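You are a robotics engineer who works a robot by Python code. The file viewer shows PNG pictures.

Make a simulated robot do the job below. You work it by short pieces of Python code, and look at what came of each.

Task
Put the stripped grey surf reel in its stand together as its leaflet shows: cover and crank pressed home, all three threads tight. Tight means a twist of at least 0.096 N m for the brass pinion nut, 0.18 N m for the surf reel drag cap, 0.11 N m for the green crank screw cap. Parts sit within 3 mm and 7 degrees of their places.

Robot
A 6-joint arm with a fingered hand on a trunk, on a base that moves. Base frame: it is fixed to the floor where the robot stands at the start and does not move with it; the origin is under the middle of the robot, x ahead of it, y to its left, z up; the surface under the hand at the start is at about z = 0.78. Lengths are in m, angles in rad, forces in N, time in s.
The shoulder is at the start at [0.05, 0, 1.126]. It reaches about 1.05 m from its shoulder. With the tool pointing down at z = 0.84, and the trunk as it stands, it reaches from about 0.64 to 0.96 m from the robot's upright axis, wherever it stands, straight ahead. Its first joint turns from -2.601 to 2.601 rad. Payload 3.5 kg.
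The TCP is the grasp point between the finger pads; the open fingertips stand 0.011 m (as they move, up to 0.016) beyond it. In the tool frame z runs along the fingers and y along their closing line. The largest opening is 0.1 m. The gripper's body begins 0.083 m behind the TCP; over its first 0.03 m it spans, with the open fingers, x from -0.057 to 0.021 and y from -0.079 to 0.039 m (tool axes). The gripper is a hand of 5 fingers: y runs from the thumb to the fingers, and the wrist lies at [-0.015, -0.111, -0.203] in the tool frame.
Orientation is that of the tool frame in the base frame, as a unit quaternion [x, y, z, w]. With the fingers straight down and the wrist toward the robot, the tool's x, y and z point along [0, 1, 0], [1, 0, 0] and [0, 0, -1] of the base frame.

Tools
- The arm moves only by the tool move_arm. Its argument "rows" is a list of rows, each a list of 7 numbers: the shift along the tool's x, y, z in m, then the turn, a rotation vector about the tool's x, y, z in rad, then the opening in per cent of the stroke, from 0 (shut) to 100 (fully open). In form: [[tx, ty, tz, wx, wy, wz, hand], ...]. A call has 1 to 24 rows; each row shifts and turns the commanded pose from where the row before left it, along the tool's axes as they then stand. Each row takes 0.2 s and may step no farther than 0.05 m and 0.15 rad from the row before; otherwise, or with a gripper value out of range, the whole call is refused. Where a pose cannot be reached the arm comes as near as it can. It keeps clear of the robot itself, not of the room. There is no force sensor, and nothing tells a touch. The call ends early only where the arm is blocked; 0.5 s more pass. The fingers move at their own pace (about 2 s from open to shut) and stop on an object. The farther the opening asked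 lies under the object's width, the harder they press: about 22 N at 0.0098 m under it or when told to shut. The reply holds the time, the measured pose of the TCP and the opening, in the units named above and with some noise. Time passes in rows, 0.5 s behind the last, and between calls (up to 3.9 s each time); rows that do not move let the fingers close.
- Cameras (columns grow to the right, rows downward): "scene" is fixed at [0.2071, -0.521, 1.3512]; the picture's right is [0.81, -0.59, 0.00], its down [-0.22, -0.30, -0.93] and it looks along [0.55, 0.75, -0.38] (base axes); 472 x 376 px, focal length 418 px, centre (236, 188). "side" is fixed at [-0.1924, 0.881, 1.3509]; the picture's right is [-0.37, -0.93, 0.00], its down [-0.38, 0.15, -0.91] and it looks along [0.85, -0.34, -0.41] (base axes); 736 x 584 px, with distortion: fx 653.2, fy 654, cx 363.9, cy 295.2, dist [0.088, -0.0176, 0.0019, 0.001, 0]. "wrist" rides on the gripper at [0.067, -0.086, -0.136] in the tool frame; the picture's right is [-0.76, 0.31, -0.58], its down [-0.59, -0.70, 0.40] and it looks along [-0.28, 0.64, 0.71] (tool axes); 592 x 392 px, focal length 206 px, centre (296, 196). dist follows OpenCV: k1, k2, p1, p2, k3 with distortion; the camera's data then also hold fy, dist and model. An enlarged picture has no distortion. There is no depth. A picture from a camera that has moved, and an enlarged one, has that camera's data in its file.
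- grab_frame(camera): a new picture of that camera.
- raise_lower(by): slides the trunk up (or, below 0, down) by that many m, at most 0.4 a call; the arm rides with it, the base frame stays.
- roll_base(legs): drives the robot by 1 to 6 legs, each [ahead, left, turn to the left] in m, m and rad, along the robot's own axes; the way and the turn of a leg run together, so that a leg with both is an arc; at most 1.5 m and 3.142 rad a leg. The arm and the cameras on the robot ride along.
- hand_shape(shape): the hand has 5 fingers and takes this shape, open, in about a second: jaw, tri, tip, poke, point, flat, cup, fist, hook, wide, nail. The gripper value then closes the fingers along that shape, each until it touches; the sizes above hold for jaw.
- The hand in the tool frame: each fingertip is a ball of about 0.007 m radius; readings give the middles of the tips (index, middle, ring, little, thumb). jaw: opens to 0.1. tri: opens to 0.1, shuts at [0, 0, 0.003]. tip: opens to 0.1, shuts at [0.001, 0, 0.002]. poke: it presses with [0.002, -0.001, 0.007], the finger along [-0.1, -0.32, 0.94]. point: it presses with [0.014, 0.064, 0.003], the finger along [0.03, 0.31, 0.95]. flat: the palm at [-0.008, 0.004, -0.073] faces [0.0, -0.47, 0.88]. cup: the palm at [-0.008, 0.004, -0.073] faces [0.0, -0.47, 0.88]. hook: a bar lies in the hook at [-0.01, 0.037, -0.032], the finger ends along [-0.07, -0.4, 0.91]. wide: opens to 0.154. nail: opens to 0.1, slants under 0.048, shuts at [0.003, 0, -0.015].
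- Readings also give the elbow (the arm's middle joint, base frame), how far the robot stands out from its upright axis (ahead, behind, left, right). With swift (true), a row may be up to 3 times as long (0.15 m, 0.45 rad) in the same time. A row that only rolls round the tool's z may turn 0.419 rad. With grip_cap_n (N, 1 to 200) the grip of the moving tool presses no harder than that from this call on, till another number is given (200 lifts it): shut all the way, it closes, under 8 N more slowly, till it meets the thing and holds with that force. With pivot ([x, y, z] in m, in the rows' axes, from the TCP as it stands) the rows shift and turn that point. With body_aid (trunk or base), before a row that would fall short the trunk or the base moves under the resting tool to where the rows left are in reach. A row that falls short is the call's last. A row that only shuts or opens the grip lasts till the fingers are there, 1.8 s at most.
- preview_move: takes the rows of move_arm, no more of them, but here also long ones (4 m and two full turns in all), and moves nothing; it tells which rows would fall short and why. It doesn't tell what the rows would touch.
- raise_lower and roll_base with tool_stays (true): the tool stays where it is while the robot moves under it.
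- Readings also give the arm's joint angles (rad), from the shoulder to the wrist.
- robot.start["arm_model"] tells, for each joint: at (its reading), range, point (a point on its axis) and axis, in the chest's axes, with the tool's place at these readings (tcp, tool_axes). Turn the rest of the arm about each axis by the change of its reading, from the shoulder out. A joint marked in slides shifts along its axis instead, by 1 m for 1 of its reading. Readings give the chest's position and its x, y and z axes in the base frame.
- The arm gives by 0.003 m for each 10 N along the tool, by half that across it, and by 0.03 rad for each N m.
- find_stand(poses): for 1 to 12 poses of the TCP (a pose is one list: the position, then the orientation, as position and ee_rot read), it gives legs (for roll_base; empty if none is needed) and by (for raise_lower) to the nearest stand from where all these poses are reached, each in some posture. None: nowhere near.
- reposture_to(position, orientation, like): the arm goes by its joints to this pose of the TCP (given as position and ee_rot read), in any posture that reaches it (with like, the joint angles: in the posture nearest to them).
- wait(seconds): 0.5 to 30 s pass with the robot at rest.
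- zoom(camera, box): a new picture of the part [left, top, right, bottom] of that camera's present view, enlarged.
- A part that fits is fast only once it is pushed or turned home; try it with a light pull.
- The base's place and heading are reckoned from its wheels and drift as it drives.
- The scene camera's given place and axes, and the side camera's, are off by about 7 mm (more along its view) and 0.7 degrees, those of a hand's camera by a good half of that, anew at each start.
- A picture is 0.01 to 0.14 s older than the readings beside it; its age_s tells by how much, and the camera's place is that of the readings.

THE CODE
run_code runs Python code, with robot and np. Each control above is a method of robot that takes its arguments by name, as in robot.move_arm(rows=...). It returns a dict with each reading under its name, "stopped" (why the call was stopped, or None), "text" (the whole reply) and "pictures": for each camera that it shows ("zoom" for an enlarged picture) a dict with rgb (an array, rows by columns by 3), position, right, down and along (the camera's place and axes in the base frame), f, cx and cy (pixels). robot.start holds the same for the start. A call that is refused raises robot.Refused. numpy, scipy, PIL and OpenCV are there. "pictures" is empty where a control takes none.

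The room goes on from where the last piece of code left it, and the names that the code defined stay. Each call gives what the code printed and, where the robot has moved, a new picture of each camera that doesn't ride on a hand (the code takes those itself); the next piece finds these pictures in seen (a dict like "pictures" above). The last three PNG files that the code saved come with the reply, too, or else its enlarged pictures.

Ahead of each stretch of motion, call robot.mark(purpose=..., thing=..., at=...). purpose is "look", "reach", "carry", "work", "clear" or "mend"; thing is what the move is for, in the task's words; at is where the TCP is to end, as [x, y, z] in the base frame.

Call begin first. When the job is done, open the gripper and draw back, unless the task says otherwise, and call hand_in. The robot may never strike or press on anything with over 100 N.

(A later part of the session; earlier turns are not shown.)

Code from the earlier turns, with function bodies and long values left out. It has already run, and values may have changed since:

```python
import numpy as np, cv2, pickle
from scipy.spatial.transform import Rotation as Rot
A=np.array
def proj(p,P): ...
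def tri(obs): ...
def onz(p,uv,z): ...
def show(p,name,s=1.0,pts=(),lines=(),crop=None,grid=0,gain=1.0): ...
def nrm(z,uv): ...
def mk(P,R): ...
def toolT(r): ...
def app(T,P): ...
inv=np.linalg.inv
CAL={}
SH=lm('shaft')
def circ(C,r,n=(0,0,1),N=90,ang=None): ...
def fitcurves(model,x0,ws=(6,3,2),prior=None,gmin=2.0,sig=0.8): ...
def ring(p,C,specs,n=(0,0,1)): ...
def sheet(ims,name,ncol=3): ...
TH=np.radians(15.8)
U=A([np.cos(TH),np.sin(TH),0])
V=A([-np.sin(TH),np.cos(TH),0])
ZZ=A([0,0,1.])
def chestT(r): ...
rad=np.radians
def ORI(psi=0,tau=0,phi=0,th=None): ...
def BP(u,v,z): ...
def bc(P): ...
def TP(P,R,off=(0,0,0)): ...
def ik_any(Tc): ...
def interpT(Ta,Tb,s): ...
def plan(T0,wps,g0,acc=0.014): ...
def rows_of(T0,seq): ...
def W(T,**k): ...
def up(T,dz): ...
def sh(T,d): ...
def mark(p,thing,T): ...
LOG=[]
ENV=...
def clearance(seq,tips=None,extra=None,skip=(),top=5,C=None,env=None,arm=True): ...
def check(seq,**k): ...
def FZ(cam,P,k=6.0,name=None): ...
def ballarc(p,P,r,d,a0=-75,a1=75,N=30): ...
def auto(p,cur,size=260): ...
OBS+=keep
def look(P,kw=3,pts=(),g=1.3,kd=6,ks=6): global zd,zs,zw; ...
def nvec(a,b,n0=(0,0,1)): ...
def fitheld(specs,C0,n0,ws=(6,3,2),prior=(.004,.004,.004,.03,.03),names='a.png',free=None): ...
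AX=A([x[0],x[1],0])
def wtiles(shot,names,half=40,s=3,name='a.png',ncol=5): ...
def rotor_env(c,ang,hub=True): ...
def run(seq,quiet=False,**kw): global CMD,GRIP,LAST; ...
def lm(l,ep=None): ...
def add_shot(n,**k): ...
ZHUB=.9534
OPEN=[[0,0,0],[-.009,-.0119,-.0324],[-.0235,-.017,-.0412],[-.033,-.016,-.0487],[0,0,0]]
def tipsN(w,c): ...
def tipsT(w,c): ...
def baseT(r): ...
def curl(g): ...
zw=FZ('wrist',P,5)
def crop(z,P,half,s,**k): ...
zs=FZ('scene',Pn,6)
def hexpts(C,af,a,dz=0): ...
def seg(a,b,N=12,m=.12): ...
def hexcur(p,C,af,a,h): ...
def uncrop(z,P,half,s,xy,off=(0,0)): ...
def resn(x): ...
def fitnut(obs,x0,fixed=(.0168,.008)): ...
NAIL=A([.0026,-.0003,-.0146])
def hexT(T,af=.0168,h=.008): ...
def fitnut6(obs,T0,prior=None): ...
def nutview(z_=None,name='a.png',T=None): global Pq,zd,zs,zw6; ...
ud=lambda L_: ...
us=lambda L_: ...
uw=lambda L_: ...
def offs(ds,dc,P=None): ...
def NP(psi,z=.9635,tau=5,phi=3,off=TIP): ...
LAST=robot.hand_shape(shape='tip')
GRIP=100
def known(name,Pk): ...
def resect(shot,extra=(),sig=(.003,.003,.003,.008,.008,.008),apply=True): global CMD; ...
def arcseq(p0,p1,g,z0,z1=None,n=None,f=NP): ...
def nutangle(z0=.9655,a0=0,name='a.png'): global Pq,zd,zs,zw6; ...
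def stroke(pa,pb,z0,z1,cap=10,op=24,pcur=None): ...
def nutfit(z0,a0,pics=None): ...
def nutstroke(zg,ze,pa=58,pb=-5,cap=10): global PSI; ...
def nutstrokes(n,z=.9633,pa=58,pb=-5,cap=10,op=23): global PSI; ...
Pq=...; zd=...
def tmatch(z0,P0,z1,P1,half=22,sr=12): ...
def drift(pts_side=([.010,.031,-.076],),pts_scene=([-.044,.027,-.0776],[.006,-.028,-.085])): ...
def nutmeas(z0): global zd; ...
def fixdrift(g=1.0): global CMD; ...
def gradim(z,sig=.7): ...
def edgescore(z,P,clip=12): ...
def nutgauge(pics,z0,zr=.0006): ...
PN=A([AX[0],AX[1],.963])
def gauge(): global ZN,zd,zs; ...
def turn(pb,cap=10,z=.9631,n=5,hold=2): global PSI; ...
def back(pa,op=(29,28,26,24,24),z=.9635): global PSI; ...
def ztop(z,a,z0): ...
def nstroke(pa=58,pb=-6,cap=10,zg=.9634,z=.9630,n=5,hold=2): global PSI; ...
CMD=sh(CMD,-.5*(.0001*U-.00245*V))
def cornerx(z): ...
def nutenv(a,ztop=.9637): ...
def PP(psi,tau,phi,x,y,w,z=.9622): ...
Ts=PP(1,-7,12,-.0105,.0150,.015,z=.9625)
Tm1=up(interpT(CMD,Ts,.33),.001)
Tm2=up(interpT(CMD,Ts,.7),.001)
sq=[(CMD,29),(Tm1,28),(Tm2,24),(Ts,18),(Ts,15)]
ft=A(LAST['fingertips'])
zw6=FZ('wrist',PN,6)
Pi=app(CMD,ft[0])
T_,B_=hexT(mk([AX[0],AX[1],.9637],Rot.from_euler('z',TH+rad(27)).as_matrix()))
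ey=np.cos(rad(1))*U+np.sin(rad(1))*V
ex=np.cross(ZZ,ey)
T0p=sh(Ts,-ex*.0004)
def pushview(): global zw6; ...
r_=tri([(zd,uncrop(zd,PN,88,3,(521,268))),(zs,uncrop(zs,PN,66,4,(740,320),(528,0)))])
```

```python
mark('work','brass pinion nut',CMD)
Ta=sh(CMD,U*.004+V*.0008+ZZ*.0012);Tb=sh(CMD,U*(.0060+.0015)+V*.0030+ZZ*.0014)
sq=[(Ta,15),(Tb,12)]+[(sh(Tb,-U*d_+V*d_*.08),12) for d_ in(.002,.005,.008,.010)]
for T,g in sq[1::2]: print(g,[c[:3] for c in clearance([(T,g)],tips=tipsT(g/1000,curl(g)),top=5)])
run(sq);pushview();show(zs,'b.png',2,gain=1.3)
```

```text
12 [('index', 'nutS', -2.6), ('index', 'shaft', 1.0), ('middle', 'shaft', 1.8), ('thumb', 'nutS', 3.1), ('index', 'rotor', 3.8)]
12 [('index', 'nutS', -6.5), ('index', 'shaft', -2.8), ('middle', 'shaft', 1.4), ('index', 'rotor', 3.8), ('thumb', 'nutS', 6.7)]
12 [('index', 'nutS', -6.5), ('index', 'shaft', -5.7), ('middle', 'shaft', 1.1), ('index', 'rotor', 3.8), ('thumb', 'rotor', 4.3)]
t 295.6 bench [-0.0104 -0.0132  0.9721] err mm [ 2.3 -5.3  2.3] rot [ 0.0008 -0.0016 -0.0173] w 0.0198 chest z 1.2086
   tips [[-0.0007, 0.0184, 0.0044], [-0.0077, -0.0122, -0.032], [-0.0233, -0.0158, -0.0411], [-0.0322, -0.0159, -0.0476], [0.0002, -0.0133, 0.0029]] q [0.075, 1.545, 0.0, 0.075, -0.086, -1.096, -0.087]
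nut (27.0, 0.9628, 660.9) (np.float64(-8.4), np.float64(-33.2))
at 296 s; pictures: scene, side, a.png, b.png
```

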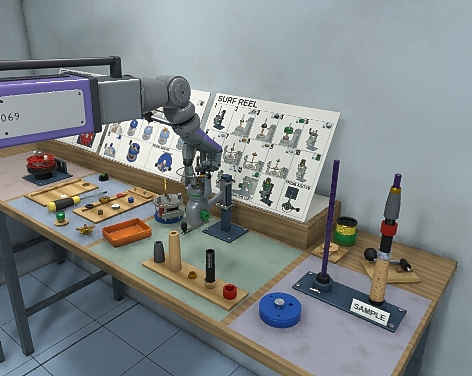

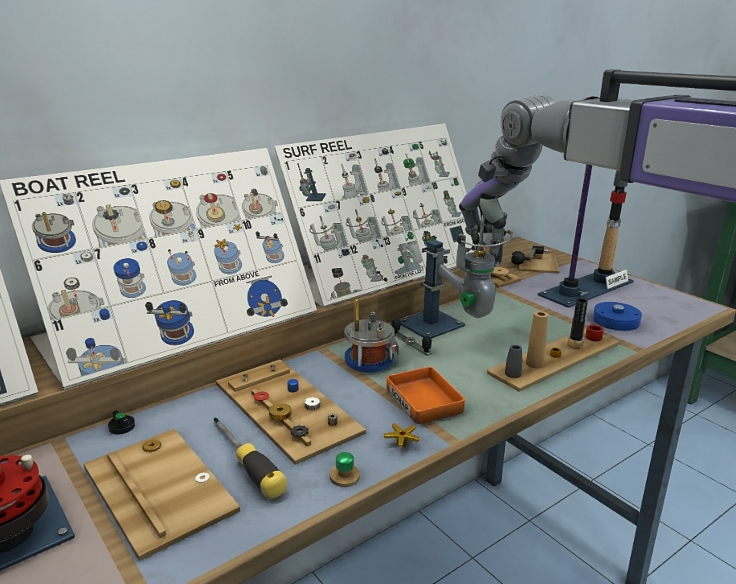

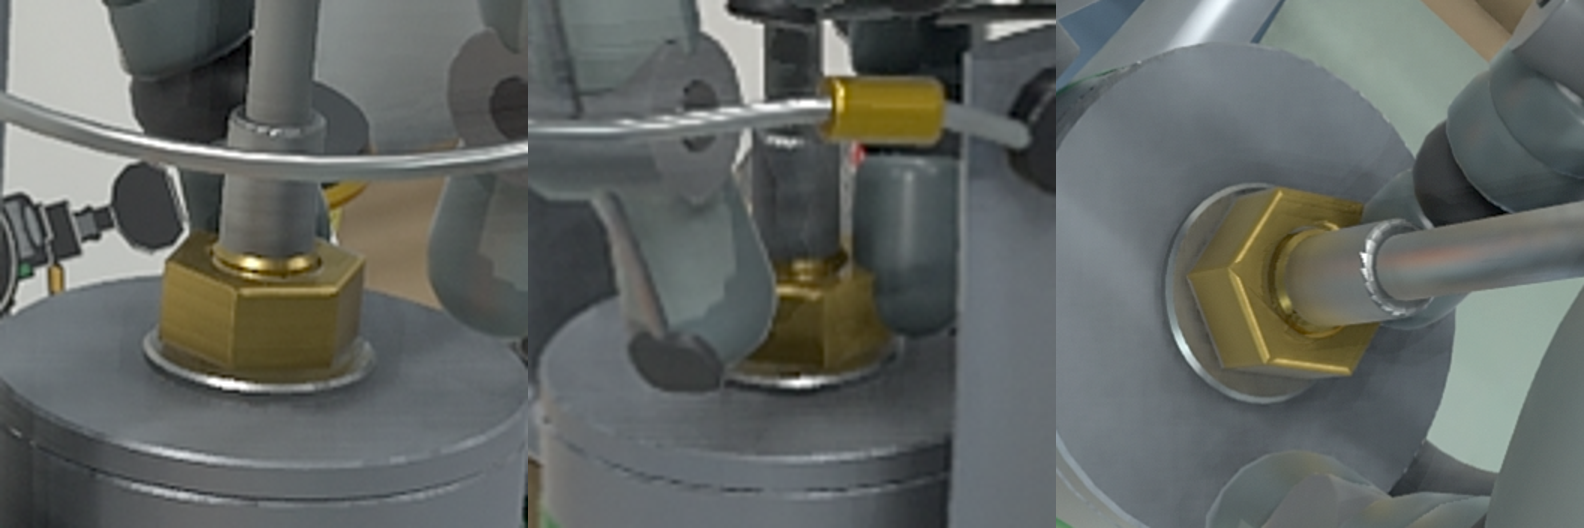

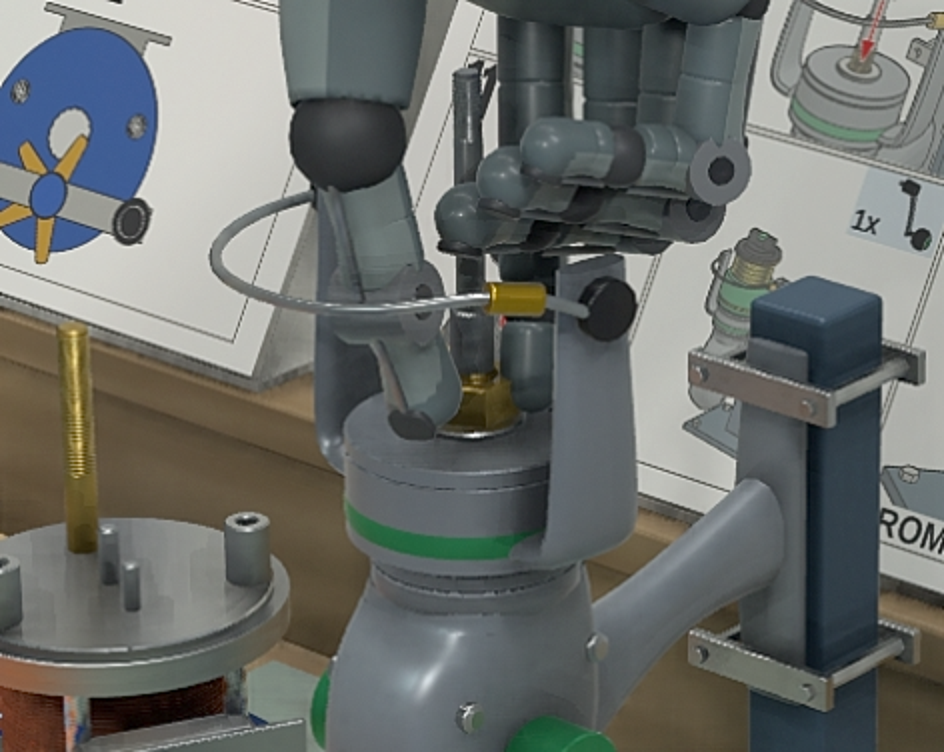

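```python
ft=A(LAST['fingertips']);Pi=app(CMD,ft[0])
sheet([crop(z,Pi,h,s,lines=[proj(z,ballarc(z,Pi,.007,-ZZ,-180,180,60))]) for z,h,s in((zd,50,5),(zs,32,8),(zw6,84,3))],'a.png',3);print(bc(Pi))
for T,g,r in LOG[-3:]:
    Tm=toolT(r);e=Tm[:3,3]-T[:3,3];q=ik_any(inv(chestT(r))@T);print(r['clock'],np.round([e@U*1e3,e@V*1e3,e[2]*1e3],1),np.round(A(r['joint angles'])-q,4))
```

```text
[ 0.0059 -0.0089  0.9618]
292.5 [ 0.3 -4.5  0.8] [ 0.0075  0.0052  0.     -0.0021 -0.0036 -0.0058  0.0114]
293.8 [ 0.8 -5.   0.5] [ 0.0082  0.0039  0.     -0.0013 -0.0027 -0.0046  0.011 ]
295.6 [ 0.7 -5.7  2.3] [ 0.0077  0.0052  0.     -0.     -0.0055 -0.0017  0.0108]
at 296 s; pictures: a.png
```

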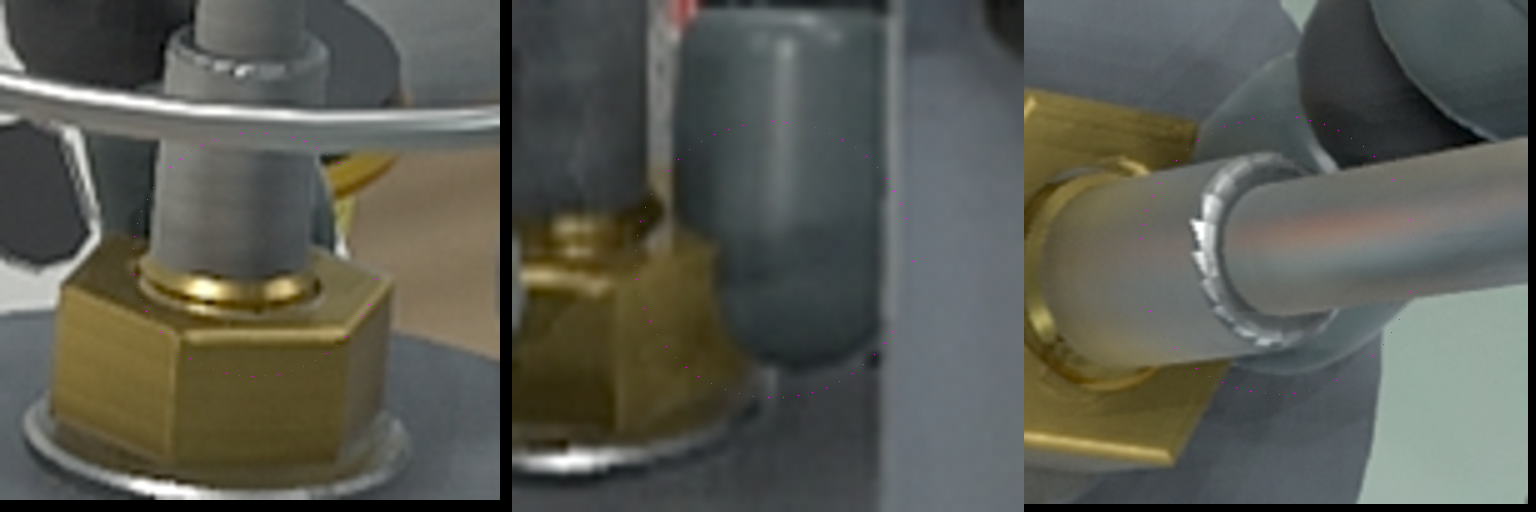

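```python
T0p=CMD.copy()
sq=[(sh(T0p,-U*d_-V*d_*.25-ZZ*d_*.1),12) for d_ in(.0015,.003,.004)]
print([c[:3] for c in clearance(sq,tips=tipsT(.012,curl(12)),top=8)])
run(sq);pushview()
ft=A(LAST['fingertips']);Pi=app(CMD,ft[0])
sheet([crop(z,Pi,h,s,lines=[proj(z,ballarc(z,Pi,.007,-ZZ,-180,180,60))]) for z,h,s in((zd,50,5),(zs,32,8),(zw6,84,3))],'b.png',3);print(bc(Pi))
for T,g,r in LOG[-2:]:
    Tm=toolT(r);e=Tm[:3,3]-T[:3,3];q=ik_any(inv(chestT(r))@T);print(r['clock'],np.round([e@U*1e3,e@V*1e3,e[2]*1e3],1),np.round(A(r['joint angles'])-q,4))
```

```text
[('index', 'nutS', -6.9), ('index', 'shaft', -6.8), ('thumb', 'rotor', 0.3), ('middle', 'shaft', 1.6), ('index', 'rotor', 3.4), ('ring', 'rotor', 5.7), ('thumb', 'shaft', 8.9), ('little', 'rotor', 10.5)]
t 296.8 bench [-0.0113 -0.0132  0.971 ] err mm [ 5.  -3.4  1.6] rot [-0.0001 -0.0062 -0.0185] w 0.0165 chest z 1.2089
   tips [[-0.0007, 0.0184, 0.0044], [-0.0077, -0.0122, -0.032], [-0.0233, -0.0158, -0.0411], [-0.0322, -0.0159, -0.0476], [0.0002, -0.0133, 0.0029]] q [0.077, 1.545, 0.0, 0.072, -0.086, -1.093, -0.087]
nut (27.0, 0.9628, 640.0) (np.float64(-8.5), np.float64(-33.3))
[ 0.0019 -0.0099  0.9614]
295.6 [ 0.7 -5.7  2.3] [ 0.0077  0.0052  0.     -0.     -0.0055 -0.0017  0.0108]
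296.8 [ 3.9 -4.7  1.6] [ 0.0084  0.0058  0.      0.0026 -0.006  -0.0003  0.0122]
at 297 s; pictures: scene, side, a.png, b.png
```

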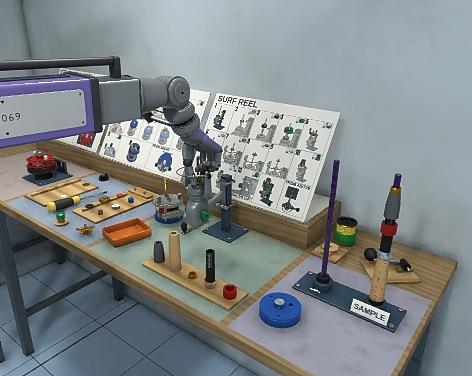

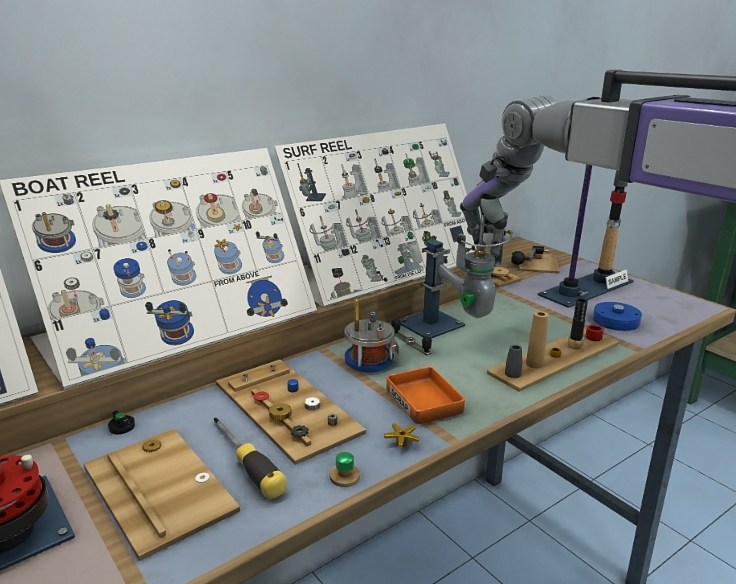

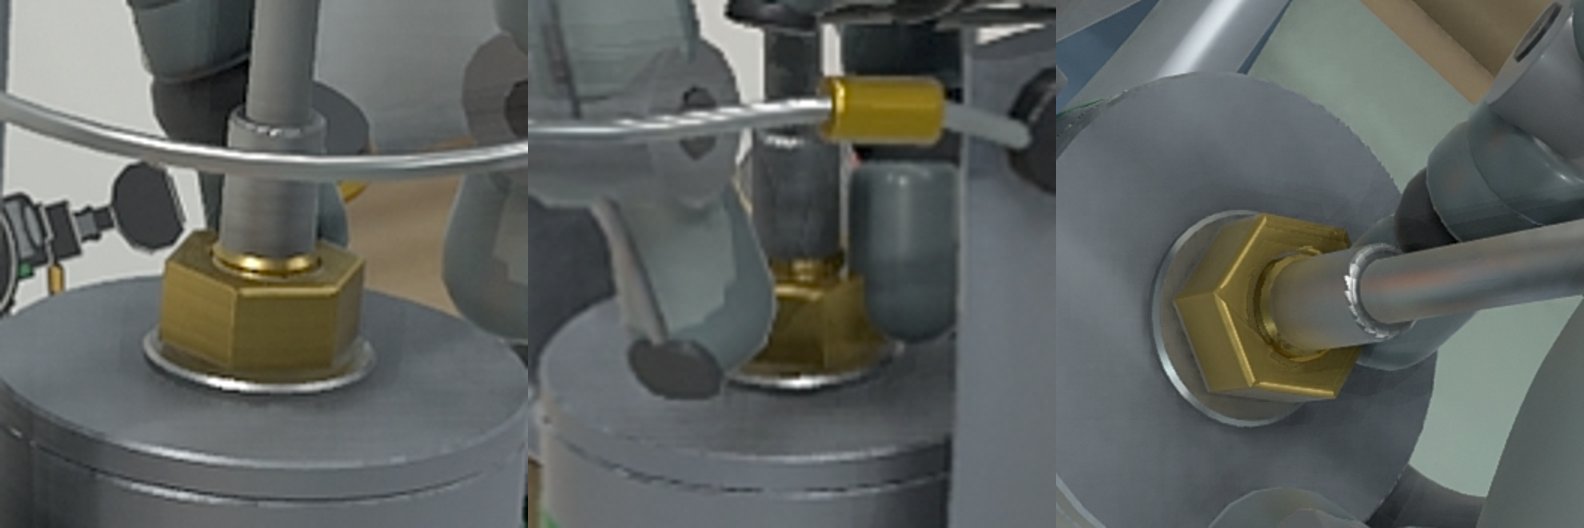

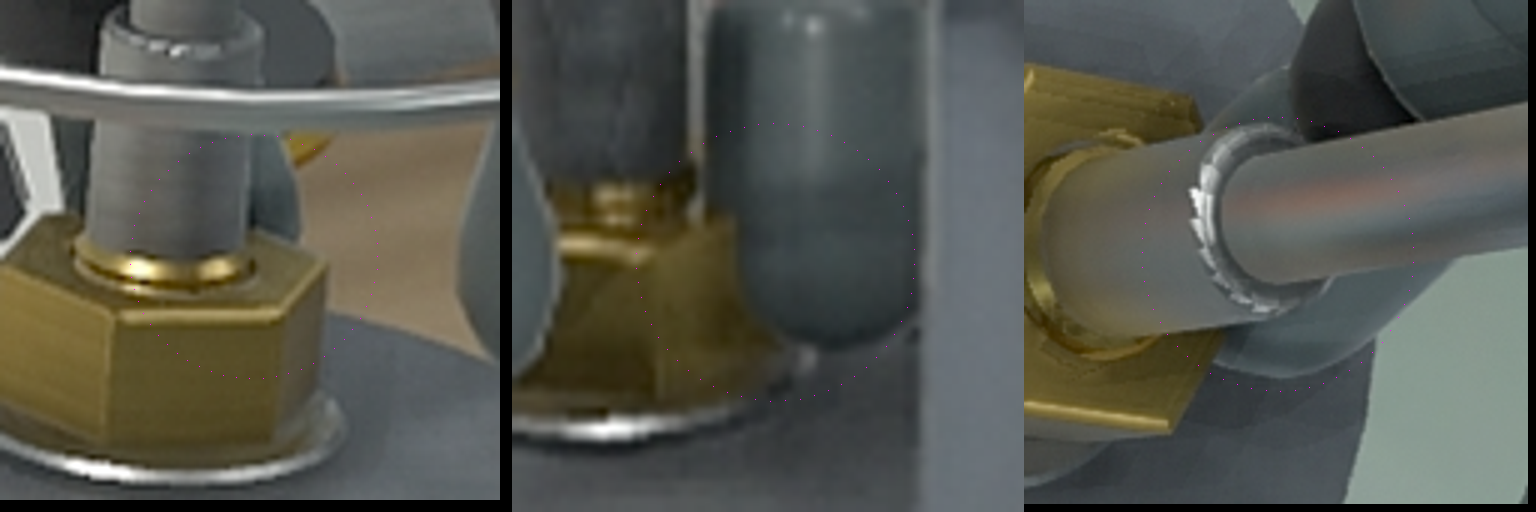

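```python
Ta=sh(CMD,U*.012+ZZ*.001);Tu=sh(Ta,ZZ*.088-V*.001)
Pg=lm('gear');print(bc(Pg))
Tg=TP([Pg[0],Pg[1],.7942],ORI(14,4,0),NAIL)
Tu2=mk(Tu[:3,3]+V*.04+ZZ*.012,interpT(Tu,Tg,.25)[:3,:3])
seq=plan(CMD,[W(Ta,v=.006,b=.002,g=16),W(up(Ta,.02),v=.012,b=.005),W(Tu,v=.03,b=.012),W(Tu2,v=.03)],GRIP,acc=.008)
check(seq[3:],tips=tipsT(.016,curl(16)))
mark('clear','brass pinion nut',Tu2);run(seq,quiet=True)
mark('reach','brass click gear',Tg)
LAST=robot.hand_shape(shape='nail');GRIP=100
Th=up(Tg,.012)
seq=plan(CMD,[W(mk(BP(.0,.50,.96),Tg[:3,:3]),v=.045,b=.12,g=33),W(up(Tg,.06),v=.04,b=.04),W(Th,v=.02)],GRIP,acc=.010)
check(seq,tips=tipsN(.033,OPEN))
run(seq,grip_cap_n=5)
ft=A(LAST['fingertips'])
look(Pg+A([0,0,.007]),kw=5,pts=[Pg,app(CMD,ft[0]),app(CMD,ft[4])])
```

```text
[0.0518 0.5759 0.7911]
7 rows; margin 0.38 dq max [0.02 0.04 0.   0.   0.03 0.04 0.  ] end q [ 0.03  1.72  0.    0.08 -0.01 -1.23 -0.12]
  clear [('middle', 'shaft', 2.3, 0), ('index', 'shaft', 2.7, 0), ('thumb', 'shaft', 10.1, 0), ('index', 'nutS', 15.1, 0), ('thumb', 'rotor', 15.5, 0)]
20 rows; margin 0.15 dq max [0.07 0.04 0.   0.03 0.02 0.04 0.06] end q [-0.69  1.29  0.    0.3  -0.33 -0.7   0.65]
  clear [('thumb', 'tray', 12.0, 19), ('index', 'tray', 12.0, 19), ('thumb', 'table', 18.6, 19), ('index', 'table', 18.6, 19), ('index', 'dragcap', 23.1, 19)]
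t 305.2 bench [0.0623 0.5688 0.7913] err mm [10.9 -2.7 -0.2] rot [-0.0048  0.0027 -0.0178] w 0.0338 chest z 1.207
   tips [[0.0019, 0.0246, -0.0143], [-0.0093, -0.0114, -0.0326], [-0.0222, -0.0169, -0.0406], [-0.0328, -0.0162, -0.0491], [0.0019, -0.0249, -0.0149]] q [-0.681, 1.297, 0.0, 0.305, -0.33, -0.71, 0.656]
at 305 s; pictures: scene, side, a.png, b.png, c.png
```

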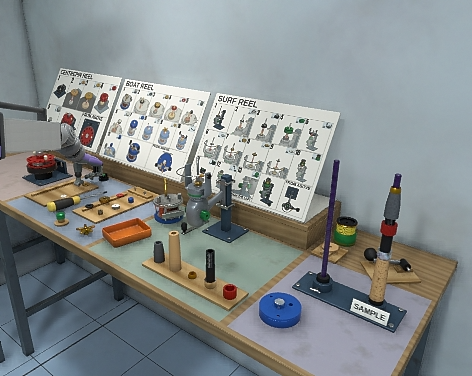

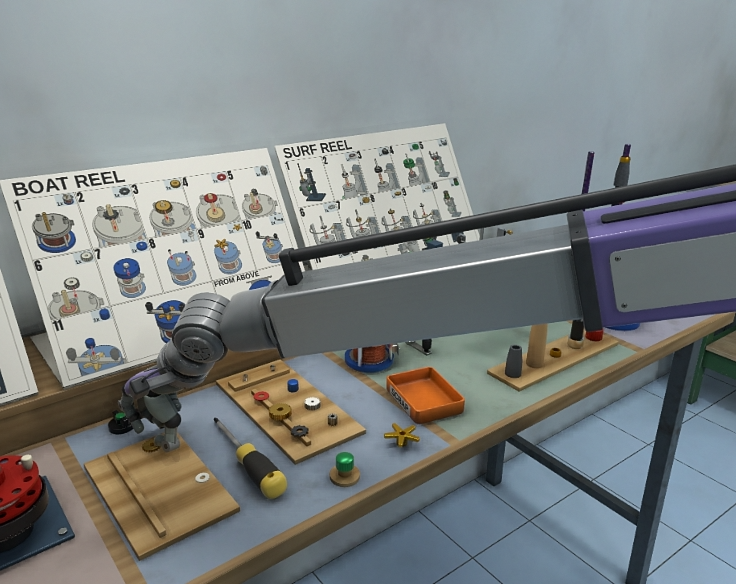

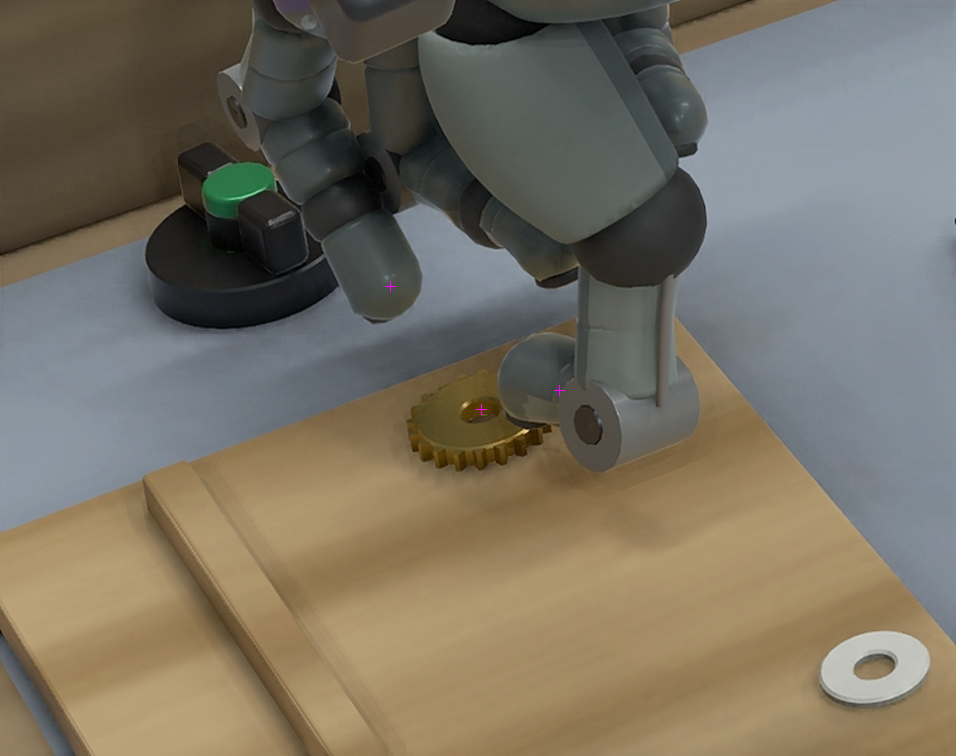

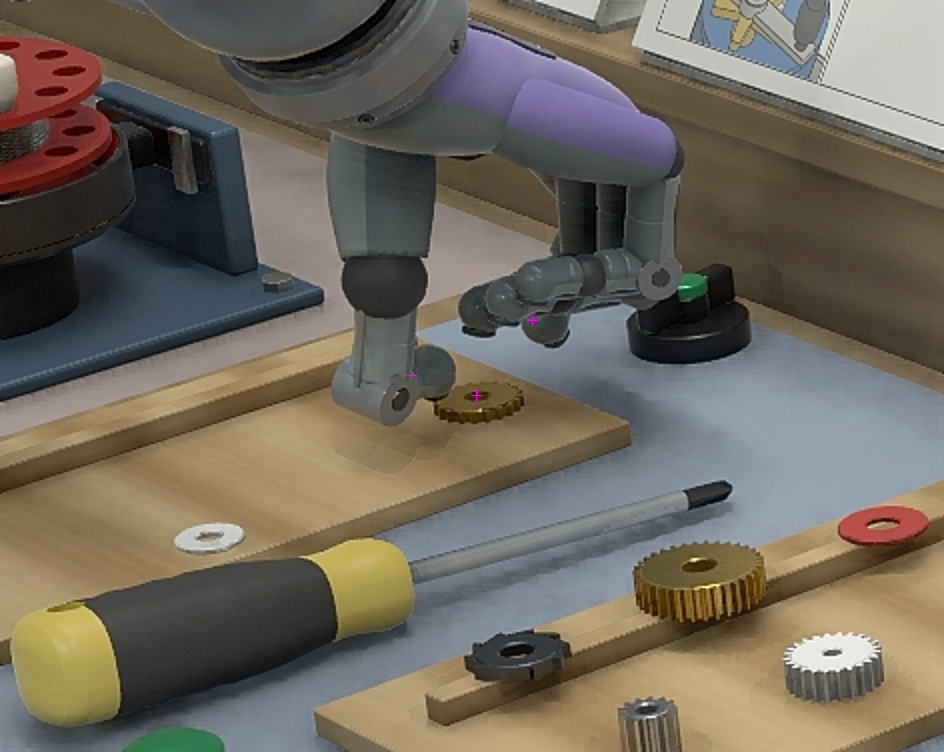

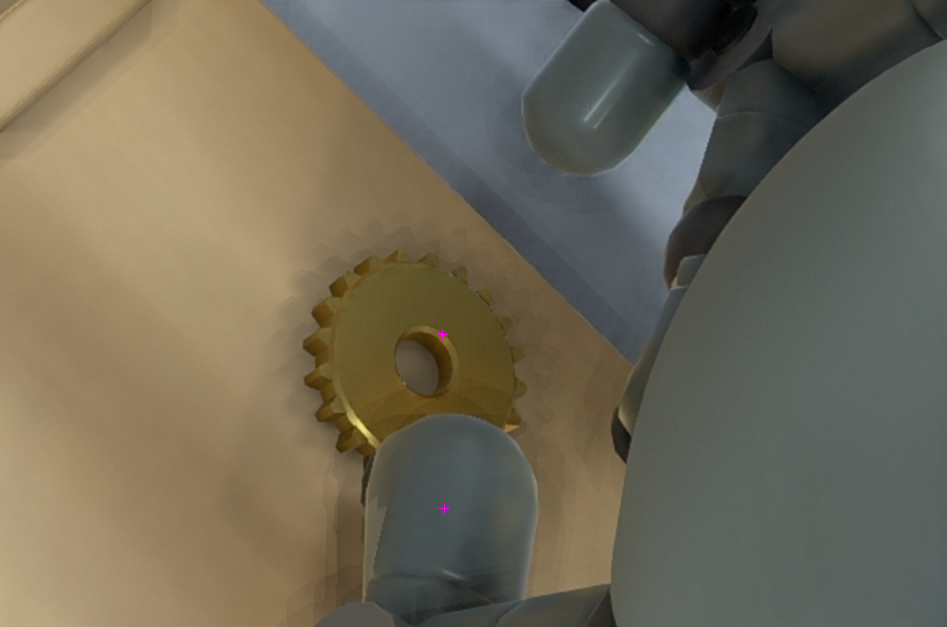

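```python
add_shot('w8a')
OBS.append(('wrist','w8a','gear',nrm(zw,A([426.5,360])/1.6),1.0/zw['f']))
OBS.append(('side','w8a',ft[4],nrm(zd,A([544,380])/1.3),1.5/zd['f']));OBS.append(('side','w8a',ft[0],nrm(zd,A([379,279])/1.3),1.5/zd['f']))
OBS.append(('scene','w8a',ft[4],nrm(zs,A([428,372])/2),1.5/zs['f']));OBS.append(('scene','w8a',ft[0],nrm(zs,A([547,320])/2),1.5/zs['f']))
print([k for k in CAL if k[0]=='lm'])
wtiles('w8a',['white','dragcap','star','wgear','boatpin','leafTL','cone','cork'],half=60,s=2,name='b.png')
for xy in((262,0),(450,185),(635,365)): print('edge',bc(onz(zw,A(xy)/1.6,.787)))
```

```text
[('lm', 'bearing'), ('lm', 'blue'), ('lm', 'boatpin'), ('lm', 'bolt1'), ('lm', 'bolt2'), ('lm', 'cone'), ('lm', 'cork'), ('lm', 'cover'), ('lm', 'dragcap'), ('lm', 'leafTL'), ('lm', 'leafTR'), ('lm', 'nut'), ('lm', 'purple'), ('lm', 'rotor'), ('lm', 'sample'), ('lm', 'sbolt'), ('lm', 'shaft'), ('lm', 'star'), ('lm', 'wgear'), ('lm', 'boltFR'), ('lm', 'boltBL'), ('lm', 'clutch'), ('lm', 'gear'), ('lm', 'washer'), ('lm', 'white'), ('lm', 'btop')]
white out
star out
wgear out
boatpin out
leafTL out
cone out
cork out
edge [0.0698 0.615  0.787 ]
edge [0.0701 0.5848 0.787 ]
edge [0.0706 0.5546 0.787 ]
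at 305 s; pictures: b.png
```

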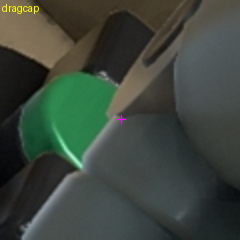

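```python
print([np.round(Rot.from_matrix(toolT(r)[:3,:3]@T[:3,:3].T).as_rotvec(),4).tolist() for T,g,r in LOG[-12:]])
CMD=mk(CMD[:3,3],Rot.from_euler('z',-.006).as_matrix()@CMD[:3,:3])
T=resect('w8a',sig=(.004,.004,.002,.002,.002,.002))
zw=FZ('wrist',Pg,5);show(zw,'c.png',1.6,pts=[proj(zw,Pg)],lines=[proj(zw,circ(Pg,.0105))]);print(bc(app(CMD,ft[[0,4]])))
for xy in((262,0),(450,185),(635,365)): pass
```

```text
[[-0.004, 0.003, -0.0187], [0.0003, 0.002, -0.0188], [0.0, 0.0047, -0.0137], [0.0017, 0.0063, -0.0183], [0.0019, 0.0032, -0.0104], [-0.0028, 0.0023, -0.0171], [0.0004, 0.0009, -0.0191], [0.0019, -0.0003, -0.0192], [0.0008, -0.0016, -0.0173], [-0.0001, -0.0062, -0.0185], [-0.0047, 0.0049, -0.017], [-0.0048, 0.0027, -0.0178]]
offset u,v,z mm [ 4.15  0.25 -0.62] rot [ 0.0002 -0.0001 -0.    ] res [ 0.   0.4  1.2  0.6  0.7 -0.3 -0.8  0.1 -0.5 -0.3 -0.2  1.   0.3  0.1 -0.  -0. ]
[[0.0803 0.5813 0.8052]
 [0.0322 0.5696 0.8058]]
at 305 s; pictures: c.png
```

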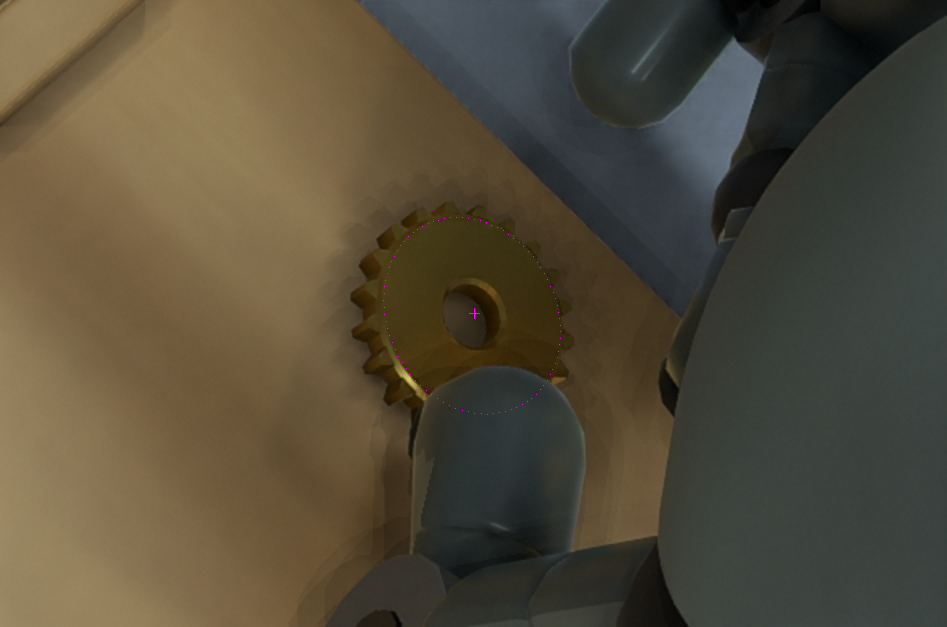

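```python
Tg=TP([Pg[0],Pg[1],.7942],ORI(14,4,0),NAIL)
seq=plan(CMD,[W(up(Tg,.007),v=.006,b=.002,g=28),W(Tg,v=.005)],GRIP,acc=.006)
run(seq+[(Tg,0),(Tg,0),(Tg,0)],grip_cap_n=5)
mark('carry','brass click gear',up(Tg,.02))
run([(up(Tg,z),0) for z in (.002,.006,.013,.020)])
look(Pg+ZZ*.02,kw=5,pts=[Pg+ZZ*.02])
```

```text
t 307.6 bench [0.0589 0.5685 0.7827] err mm [ 7.7 -3.9  3.2] rot [-0.0015 -0.0041 -0.0098] w 0.0145 chest z 1.207
   tips [[0.0042, 0.0144, -0.0145], [-0.0081, -0.0152, -0.0401], [-0.0232, -0.0184, -0.049], [-0.0324, -0.0179, -0.0562], [0.0026, -0.0161, -0.0148]] q [-0.681, 1.281, 0.0, 0.304, -0.333, -0.686, 0.66]
t 308.9 bench [0.0589 0.569  0.8001] err mm [ 7.6 -3.4  0.6] rot [-0.0032 -0.0031 -0.0097] w 0.0139 chest z 1.207
   tips [[0.0042, 0.0144, -0.0145], [-0.0076, -0.0162, -0.0451], [-0.0234, -0.019, -0.0527], [-0.0324, -0.0169, -0.0604], [0.002, -0.0146, -0.0146]] q [-0.681, 1.306, 0.0, 0.298, -0.323, -0.709, 0.646]
at 309 s; pictures: scene, side, a.png, b.png, c.png
```

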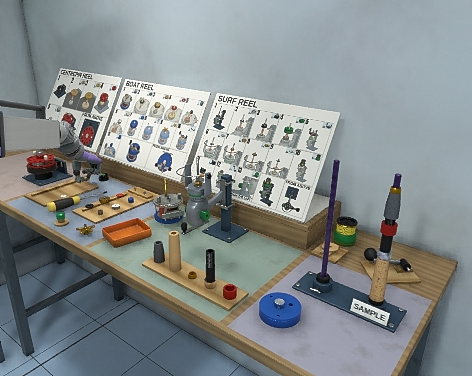

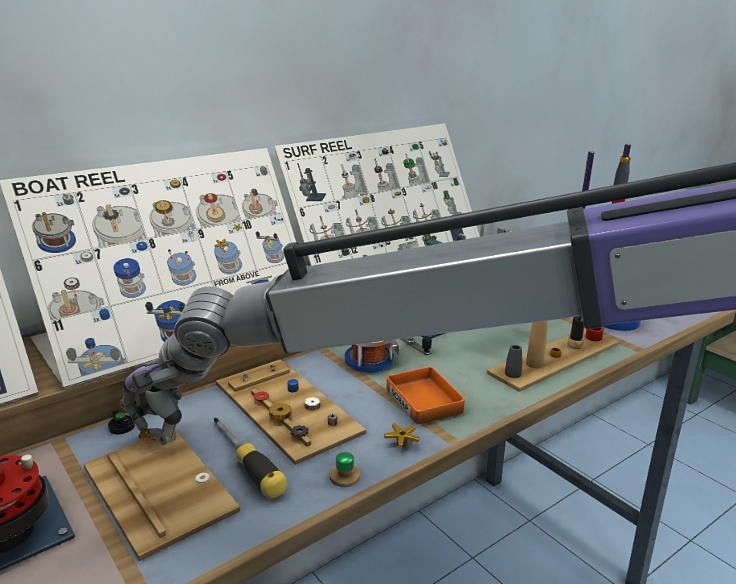

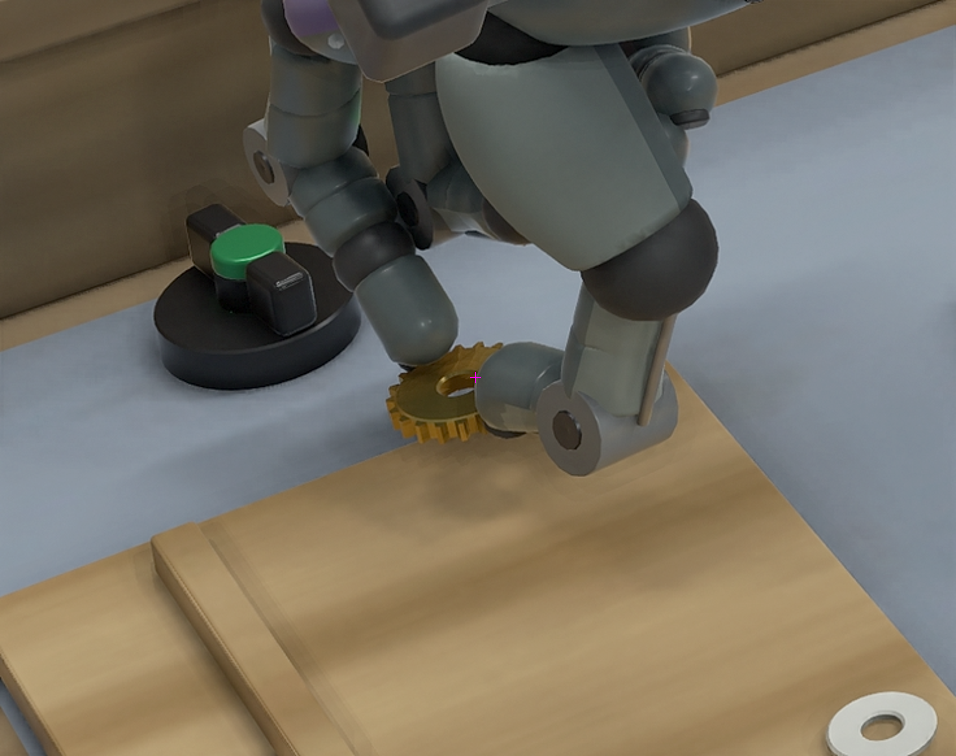

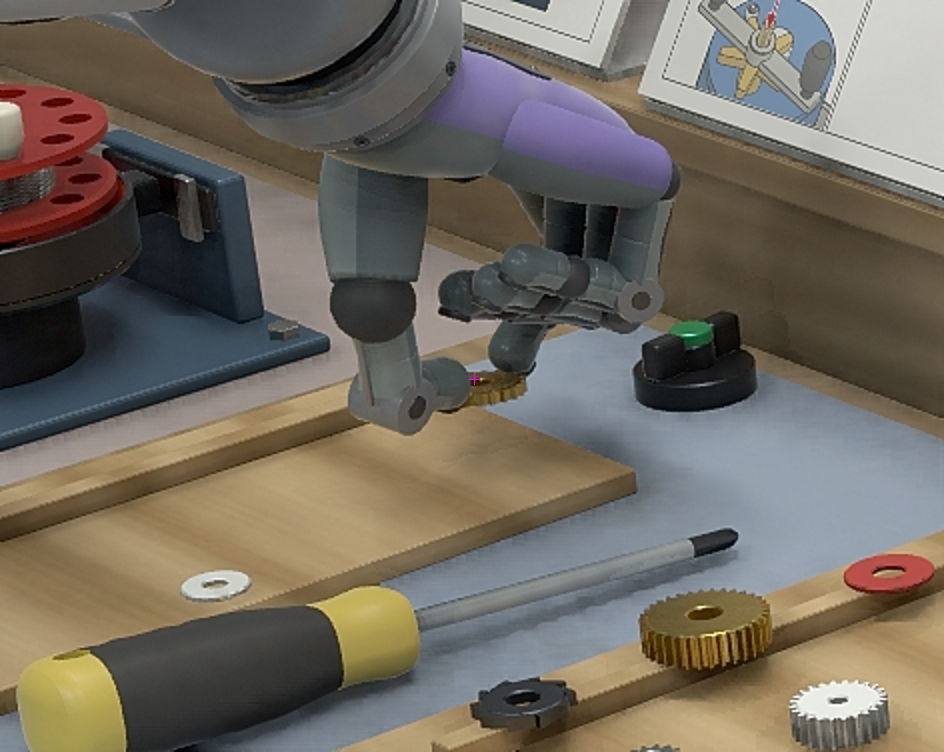

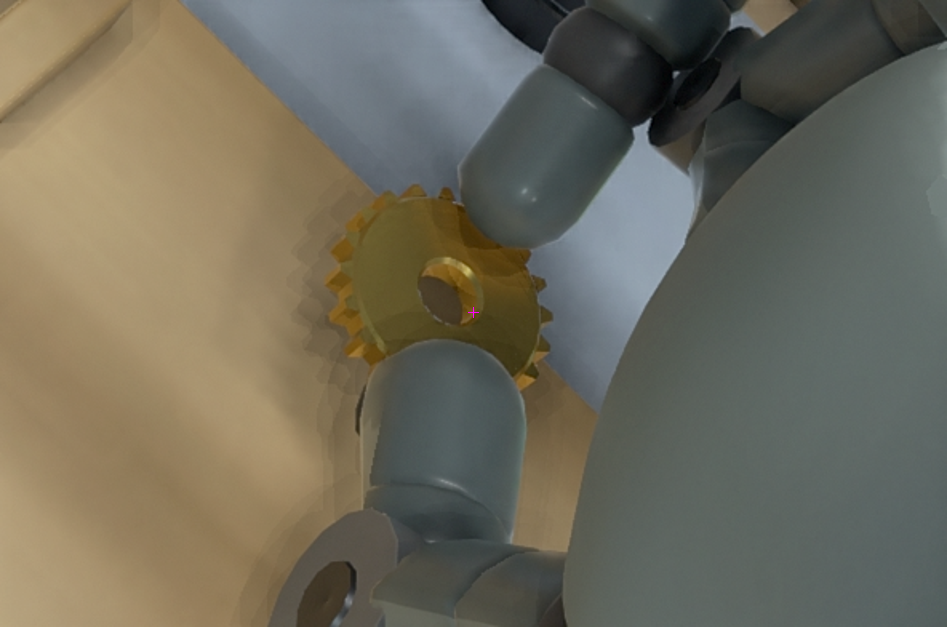

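```python
r_=tri([(zw,A([451,290])/1.6),(zd,A([460,383])/1.3),(zs,A([481,380])/2)]);print(bc(r_[0]),r_[1])
zw6=FZ('wrist',r_[0],6)
C,n,e=fitheld([(zw6,[(.0105,0,[(-110,10),(130,230)]),(.0037,0,'all')]),(zd,[(.0105,0,[(-100,0),(160,200)]),(.0037,0,[(170,340)])])],r_[0],ZZ,ws=(4,3,2),prior=(.001,.001,.001,.05,.05))
print(bc(C),n@U,n@V,e,app(inv(CMD),C),CMD[:3,:3].T@n)
```

```text
[0.0547 0.578  0.8089] [0.0010090537523474606, 0.0003539679767331803, 0.0007141144374306312]
[0.0528 0.5787 0.8105] 0.010439888908519766 0.014942579244573675 0.1544395152414315 [ 0.0049  0.0014 -0.0107] [ 0.0817  0.0137 -0.9966]
at 309 s; pictures: a.png
```

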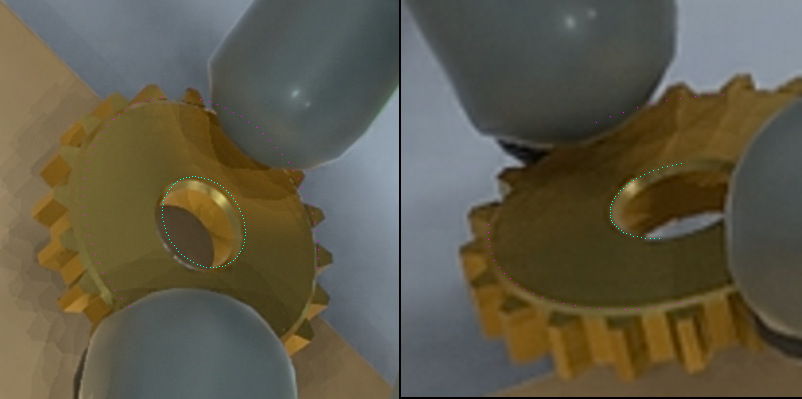

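```python
Cg=app(inv(CMD),C);ng=CMD[:3,:3].T@n
ENV['rotor']=rotor_env(A([0,0,ZHUB]),163)
Rp=ORI(14,4.7,2)
Tn=TP([AX[0],AX[1],SH[2]+.003+.005],Rp,Cg)
Ta=mk(BP(.02,.49,.95),interpT(CMD,Tn,.3)[:3,:3]);Tb=sh(up(Tn,.03),V*.06)
seq=plan(CMD,[W(Ta,v=.04,b=.1),W(Tb,v=.045,b=.05),W(Tn,v=.02)],0,acc=.010)
check(seq,tips=tipsN(.014,curl(0)))
mark('carry','brass click gear',TP([AX[0],AX[1],.999],Rp,Cg))
run(seq)
def ringview(Ct,nt,ro,ri,t,zring=None,name='a.png'):
    global zd,zs,zw6,Pq
    C=app(CMD,Ct);n=CMD[:3,:3]@nt;Pq=C-ZZ*.003
    zd=FZ('side',Pq,6);zs=FZ('scene',Pq,6);zw6=FZ('wrist',Pq,6);ims=[];ims2=[];zr=SH[2] if zring is None else zring
    for z,half,s in((zd,52,5),(zs,37,7),(zw6,104,2.5)):
        ims.append(crop(z,Pq,half,s));ims2.append(crop(z,Pq,half,s,lines=[proj(z,circ(C,ro,n)),proj(z,circ(C,ri,n)),proj(z,circ(C-n*t,ro,n)),proj(z,circ([AX[0],AX[1],zr],.003))]))
    sheet(ims+ims2,name,3)
ringview(Cg,ng,.012,.0035,.003)
```

```text
20 rows; margin 0.2 dq max [0.08 0.04 0.   0.02 0.05 0.04 0.09] end q [ 0.19  1.61  0.    0.07  0.35 -1.1  -0.49]
  clear [('index', 'shaft', 6.8, 19), ('thumb', 'shaft', 10.0, 19), ('middle', 'shaft', 25.6, 19), ('thumb', 'tray', 27.3, 0), ('index', 'tray', 27.3, 0)]
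t 313.4 bench [-0.0002 -0.0096  1.026 ] err mm [ 2.  -4.9  0.9] rot [-0.0051 -0.0022 -0.0093] w 0.014 chest z 1.2083
   tips [[0.0029, 0.0137, -0.0154], [-0.0085, -0.0153, -0.0472], [-0.0234, -0.019, -0.0527], [-0.0324, -0.0169, -0.0604], [0.002, -0.0146, -0.0146]] q [0.194, 1.614, 0.0, 0.066, 0.344, -1.096, -0.487]
at 313 s; pictures: scene, side, a.png
```

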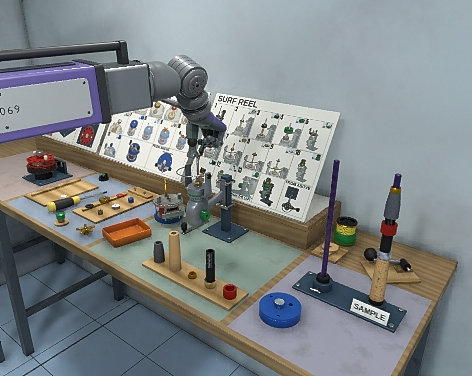

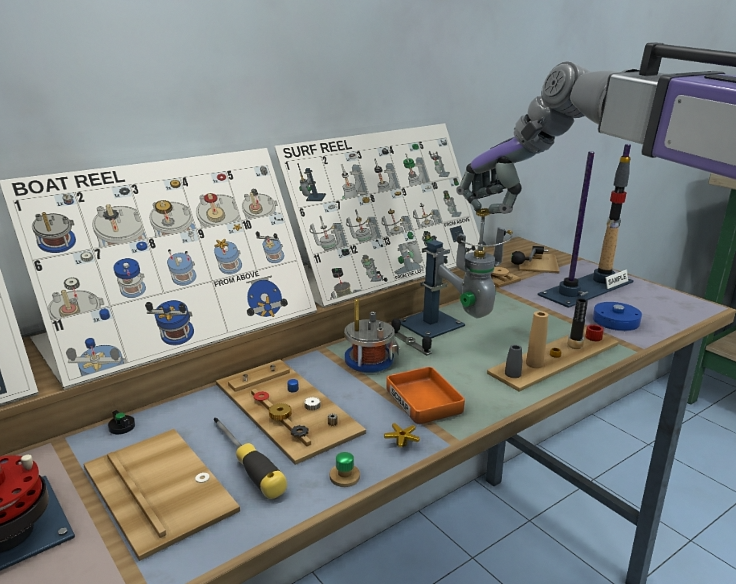

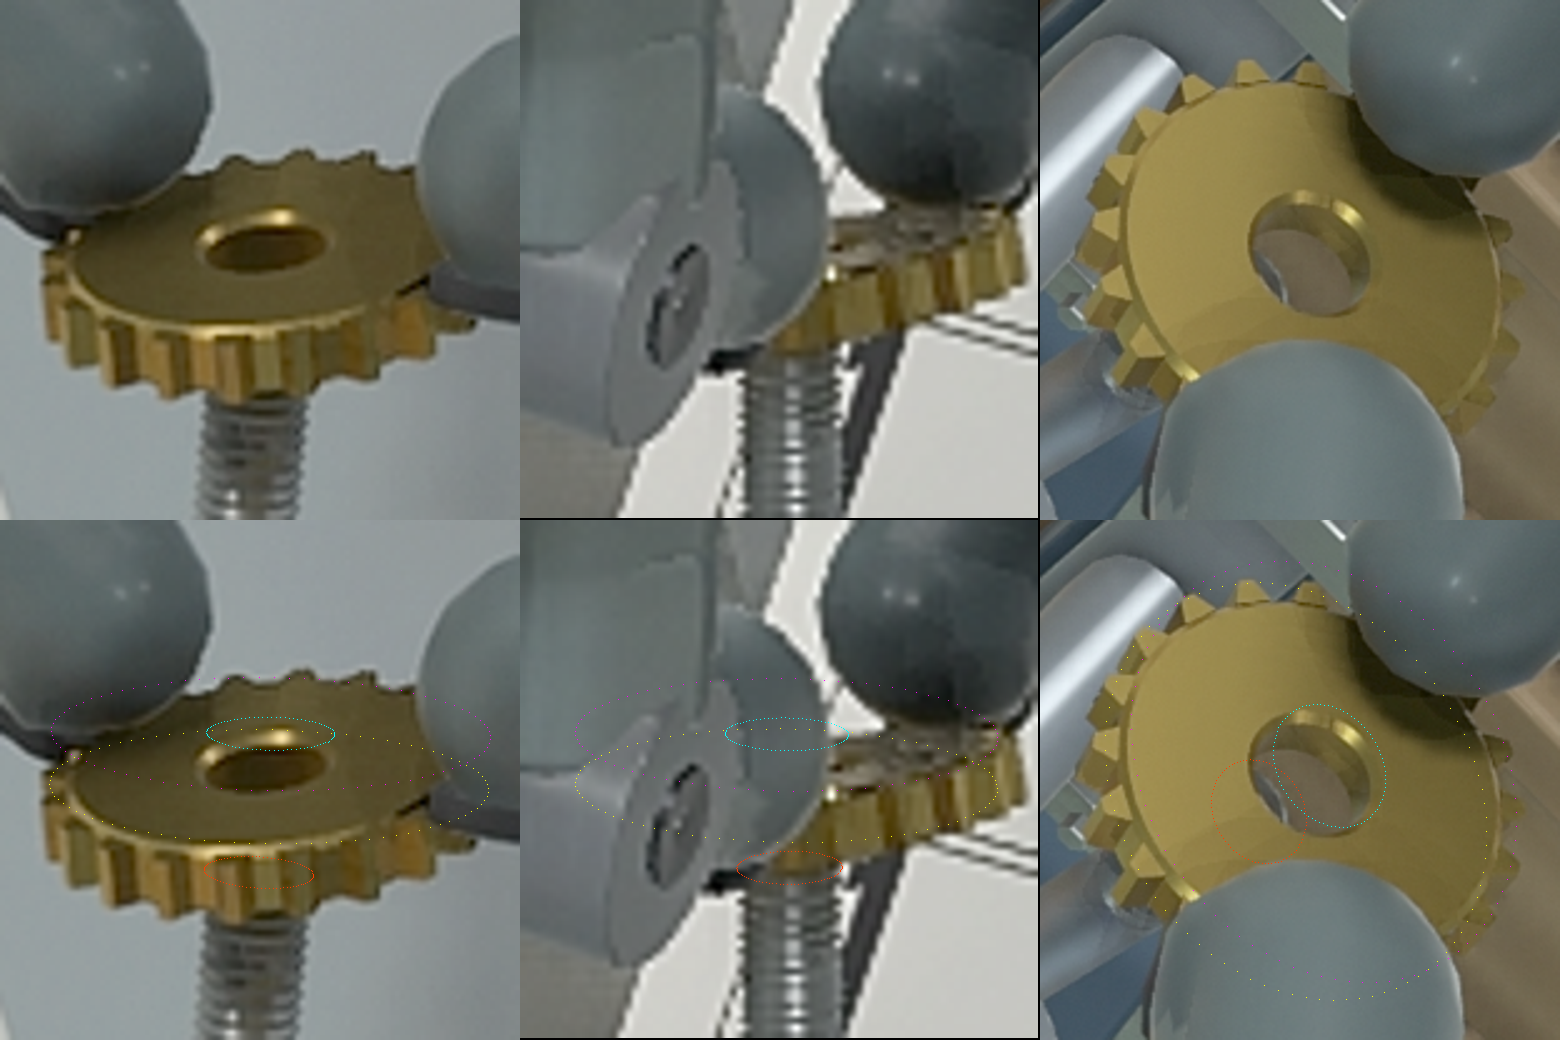

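```python
def fitdisc(specs_fixed,spec_wrist,C0,n0,ws=(5,3,2)):
    """wrist picture gets its own shift, so it only tells the tilt"""
    def model(x):
        n=nvec(x[3],x[4],n0);out=[]
        for p,sp in specs_fixed: out+=ring(p,x[:3],sp,n)
        if spec_wrist: out+=ring(spec_wrist[0],x[:3]+x[5:8],spec_wrist[1],n)
        return out
    x,e=fitcurves(model,[*C0,0,0,0,0,0],ws=ws,prior=[.002,.002,.002,.15,.15,.001,.001,.001]);cur=model(x)
    sheet([auto(p,[c for c in cur if c[0] is p],520) for p in [s[0] for s in specs_fixed]+([spec_wrist[0]] if spec_wrist else [])],'a.png',3)
    return x[:3],nvec(x[3],x[4],n0),x[5:8],e
C0=A([AX[0],AX[1],1.0355])+offs(-.0003,.0015);n0=ZZ+V*.17-U*.04;n0/=np.linalg.norm(n0)
C,n,dw,e=fitdisc([(zd,[(.0105,0,[(-100,45)]),(.0037,0,'all')]),(zs,[(.0115,-.003,[(0,80)]),(.0113,0,[(100,150)])])],(zw6,[(.0105,0,[(-110,10),(130,230)]),(.0037,0,'all')]),C0,n0)
print(bc(C),n@U,n@V,dw,e)
```

```text
[ 0.0008 -0.0007  1.0339] 0.015554007290723922 0.1553881153854351 [0.0017 0.0002 0.0002] 0.21031368063395856
at 313 s; pictures: a.png
```

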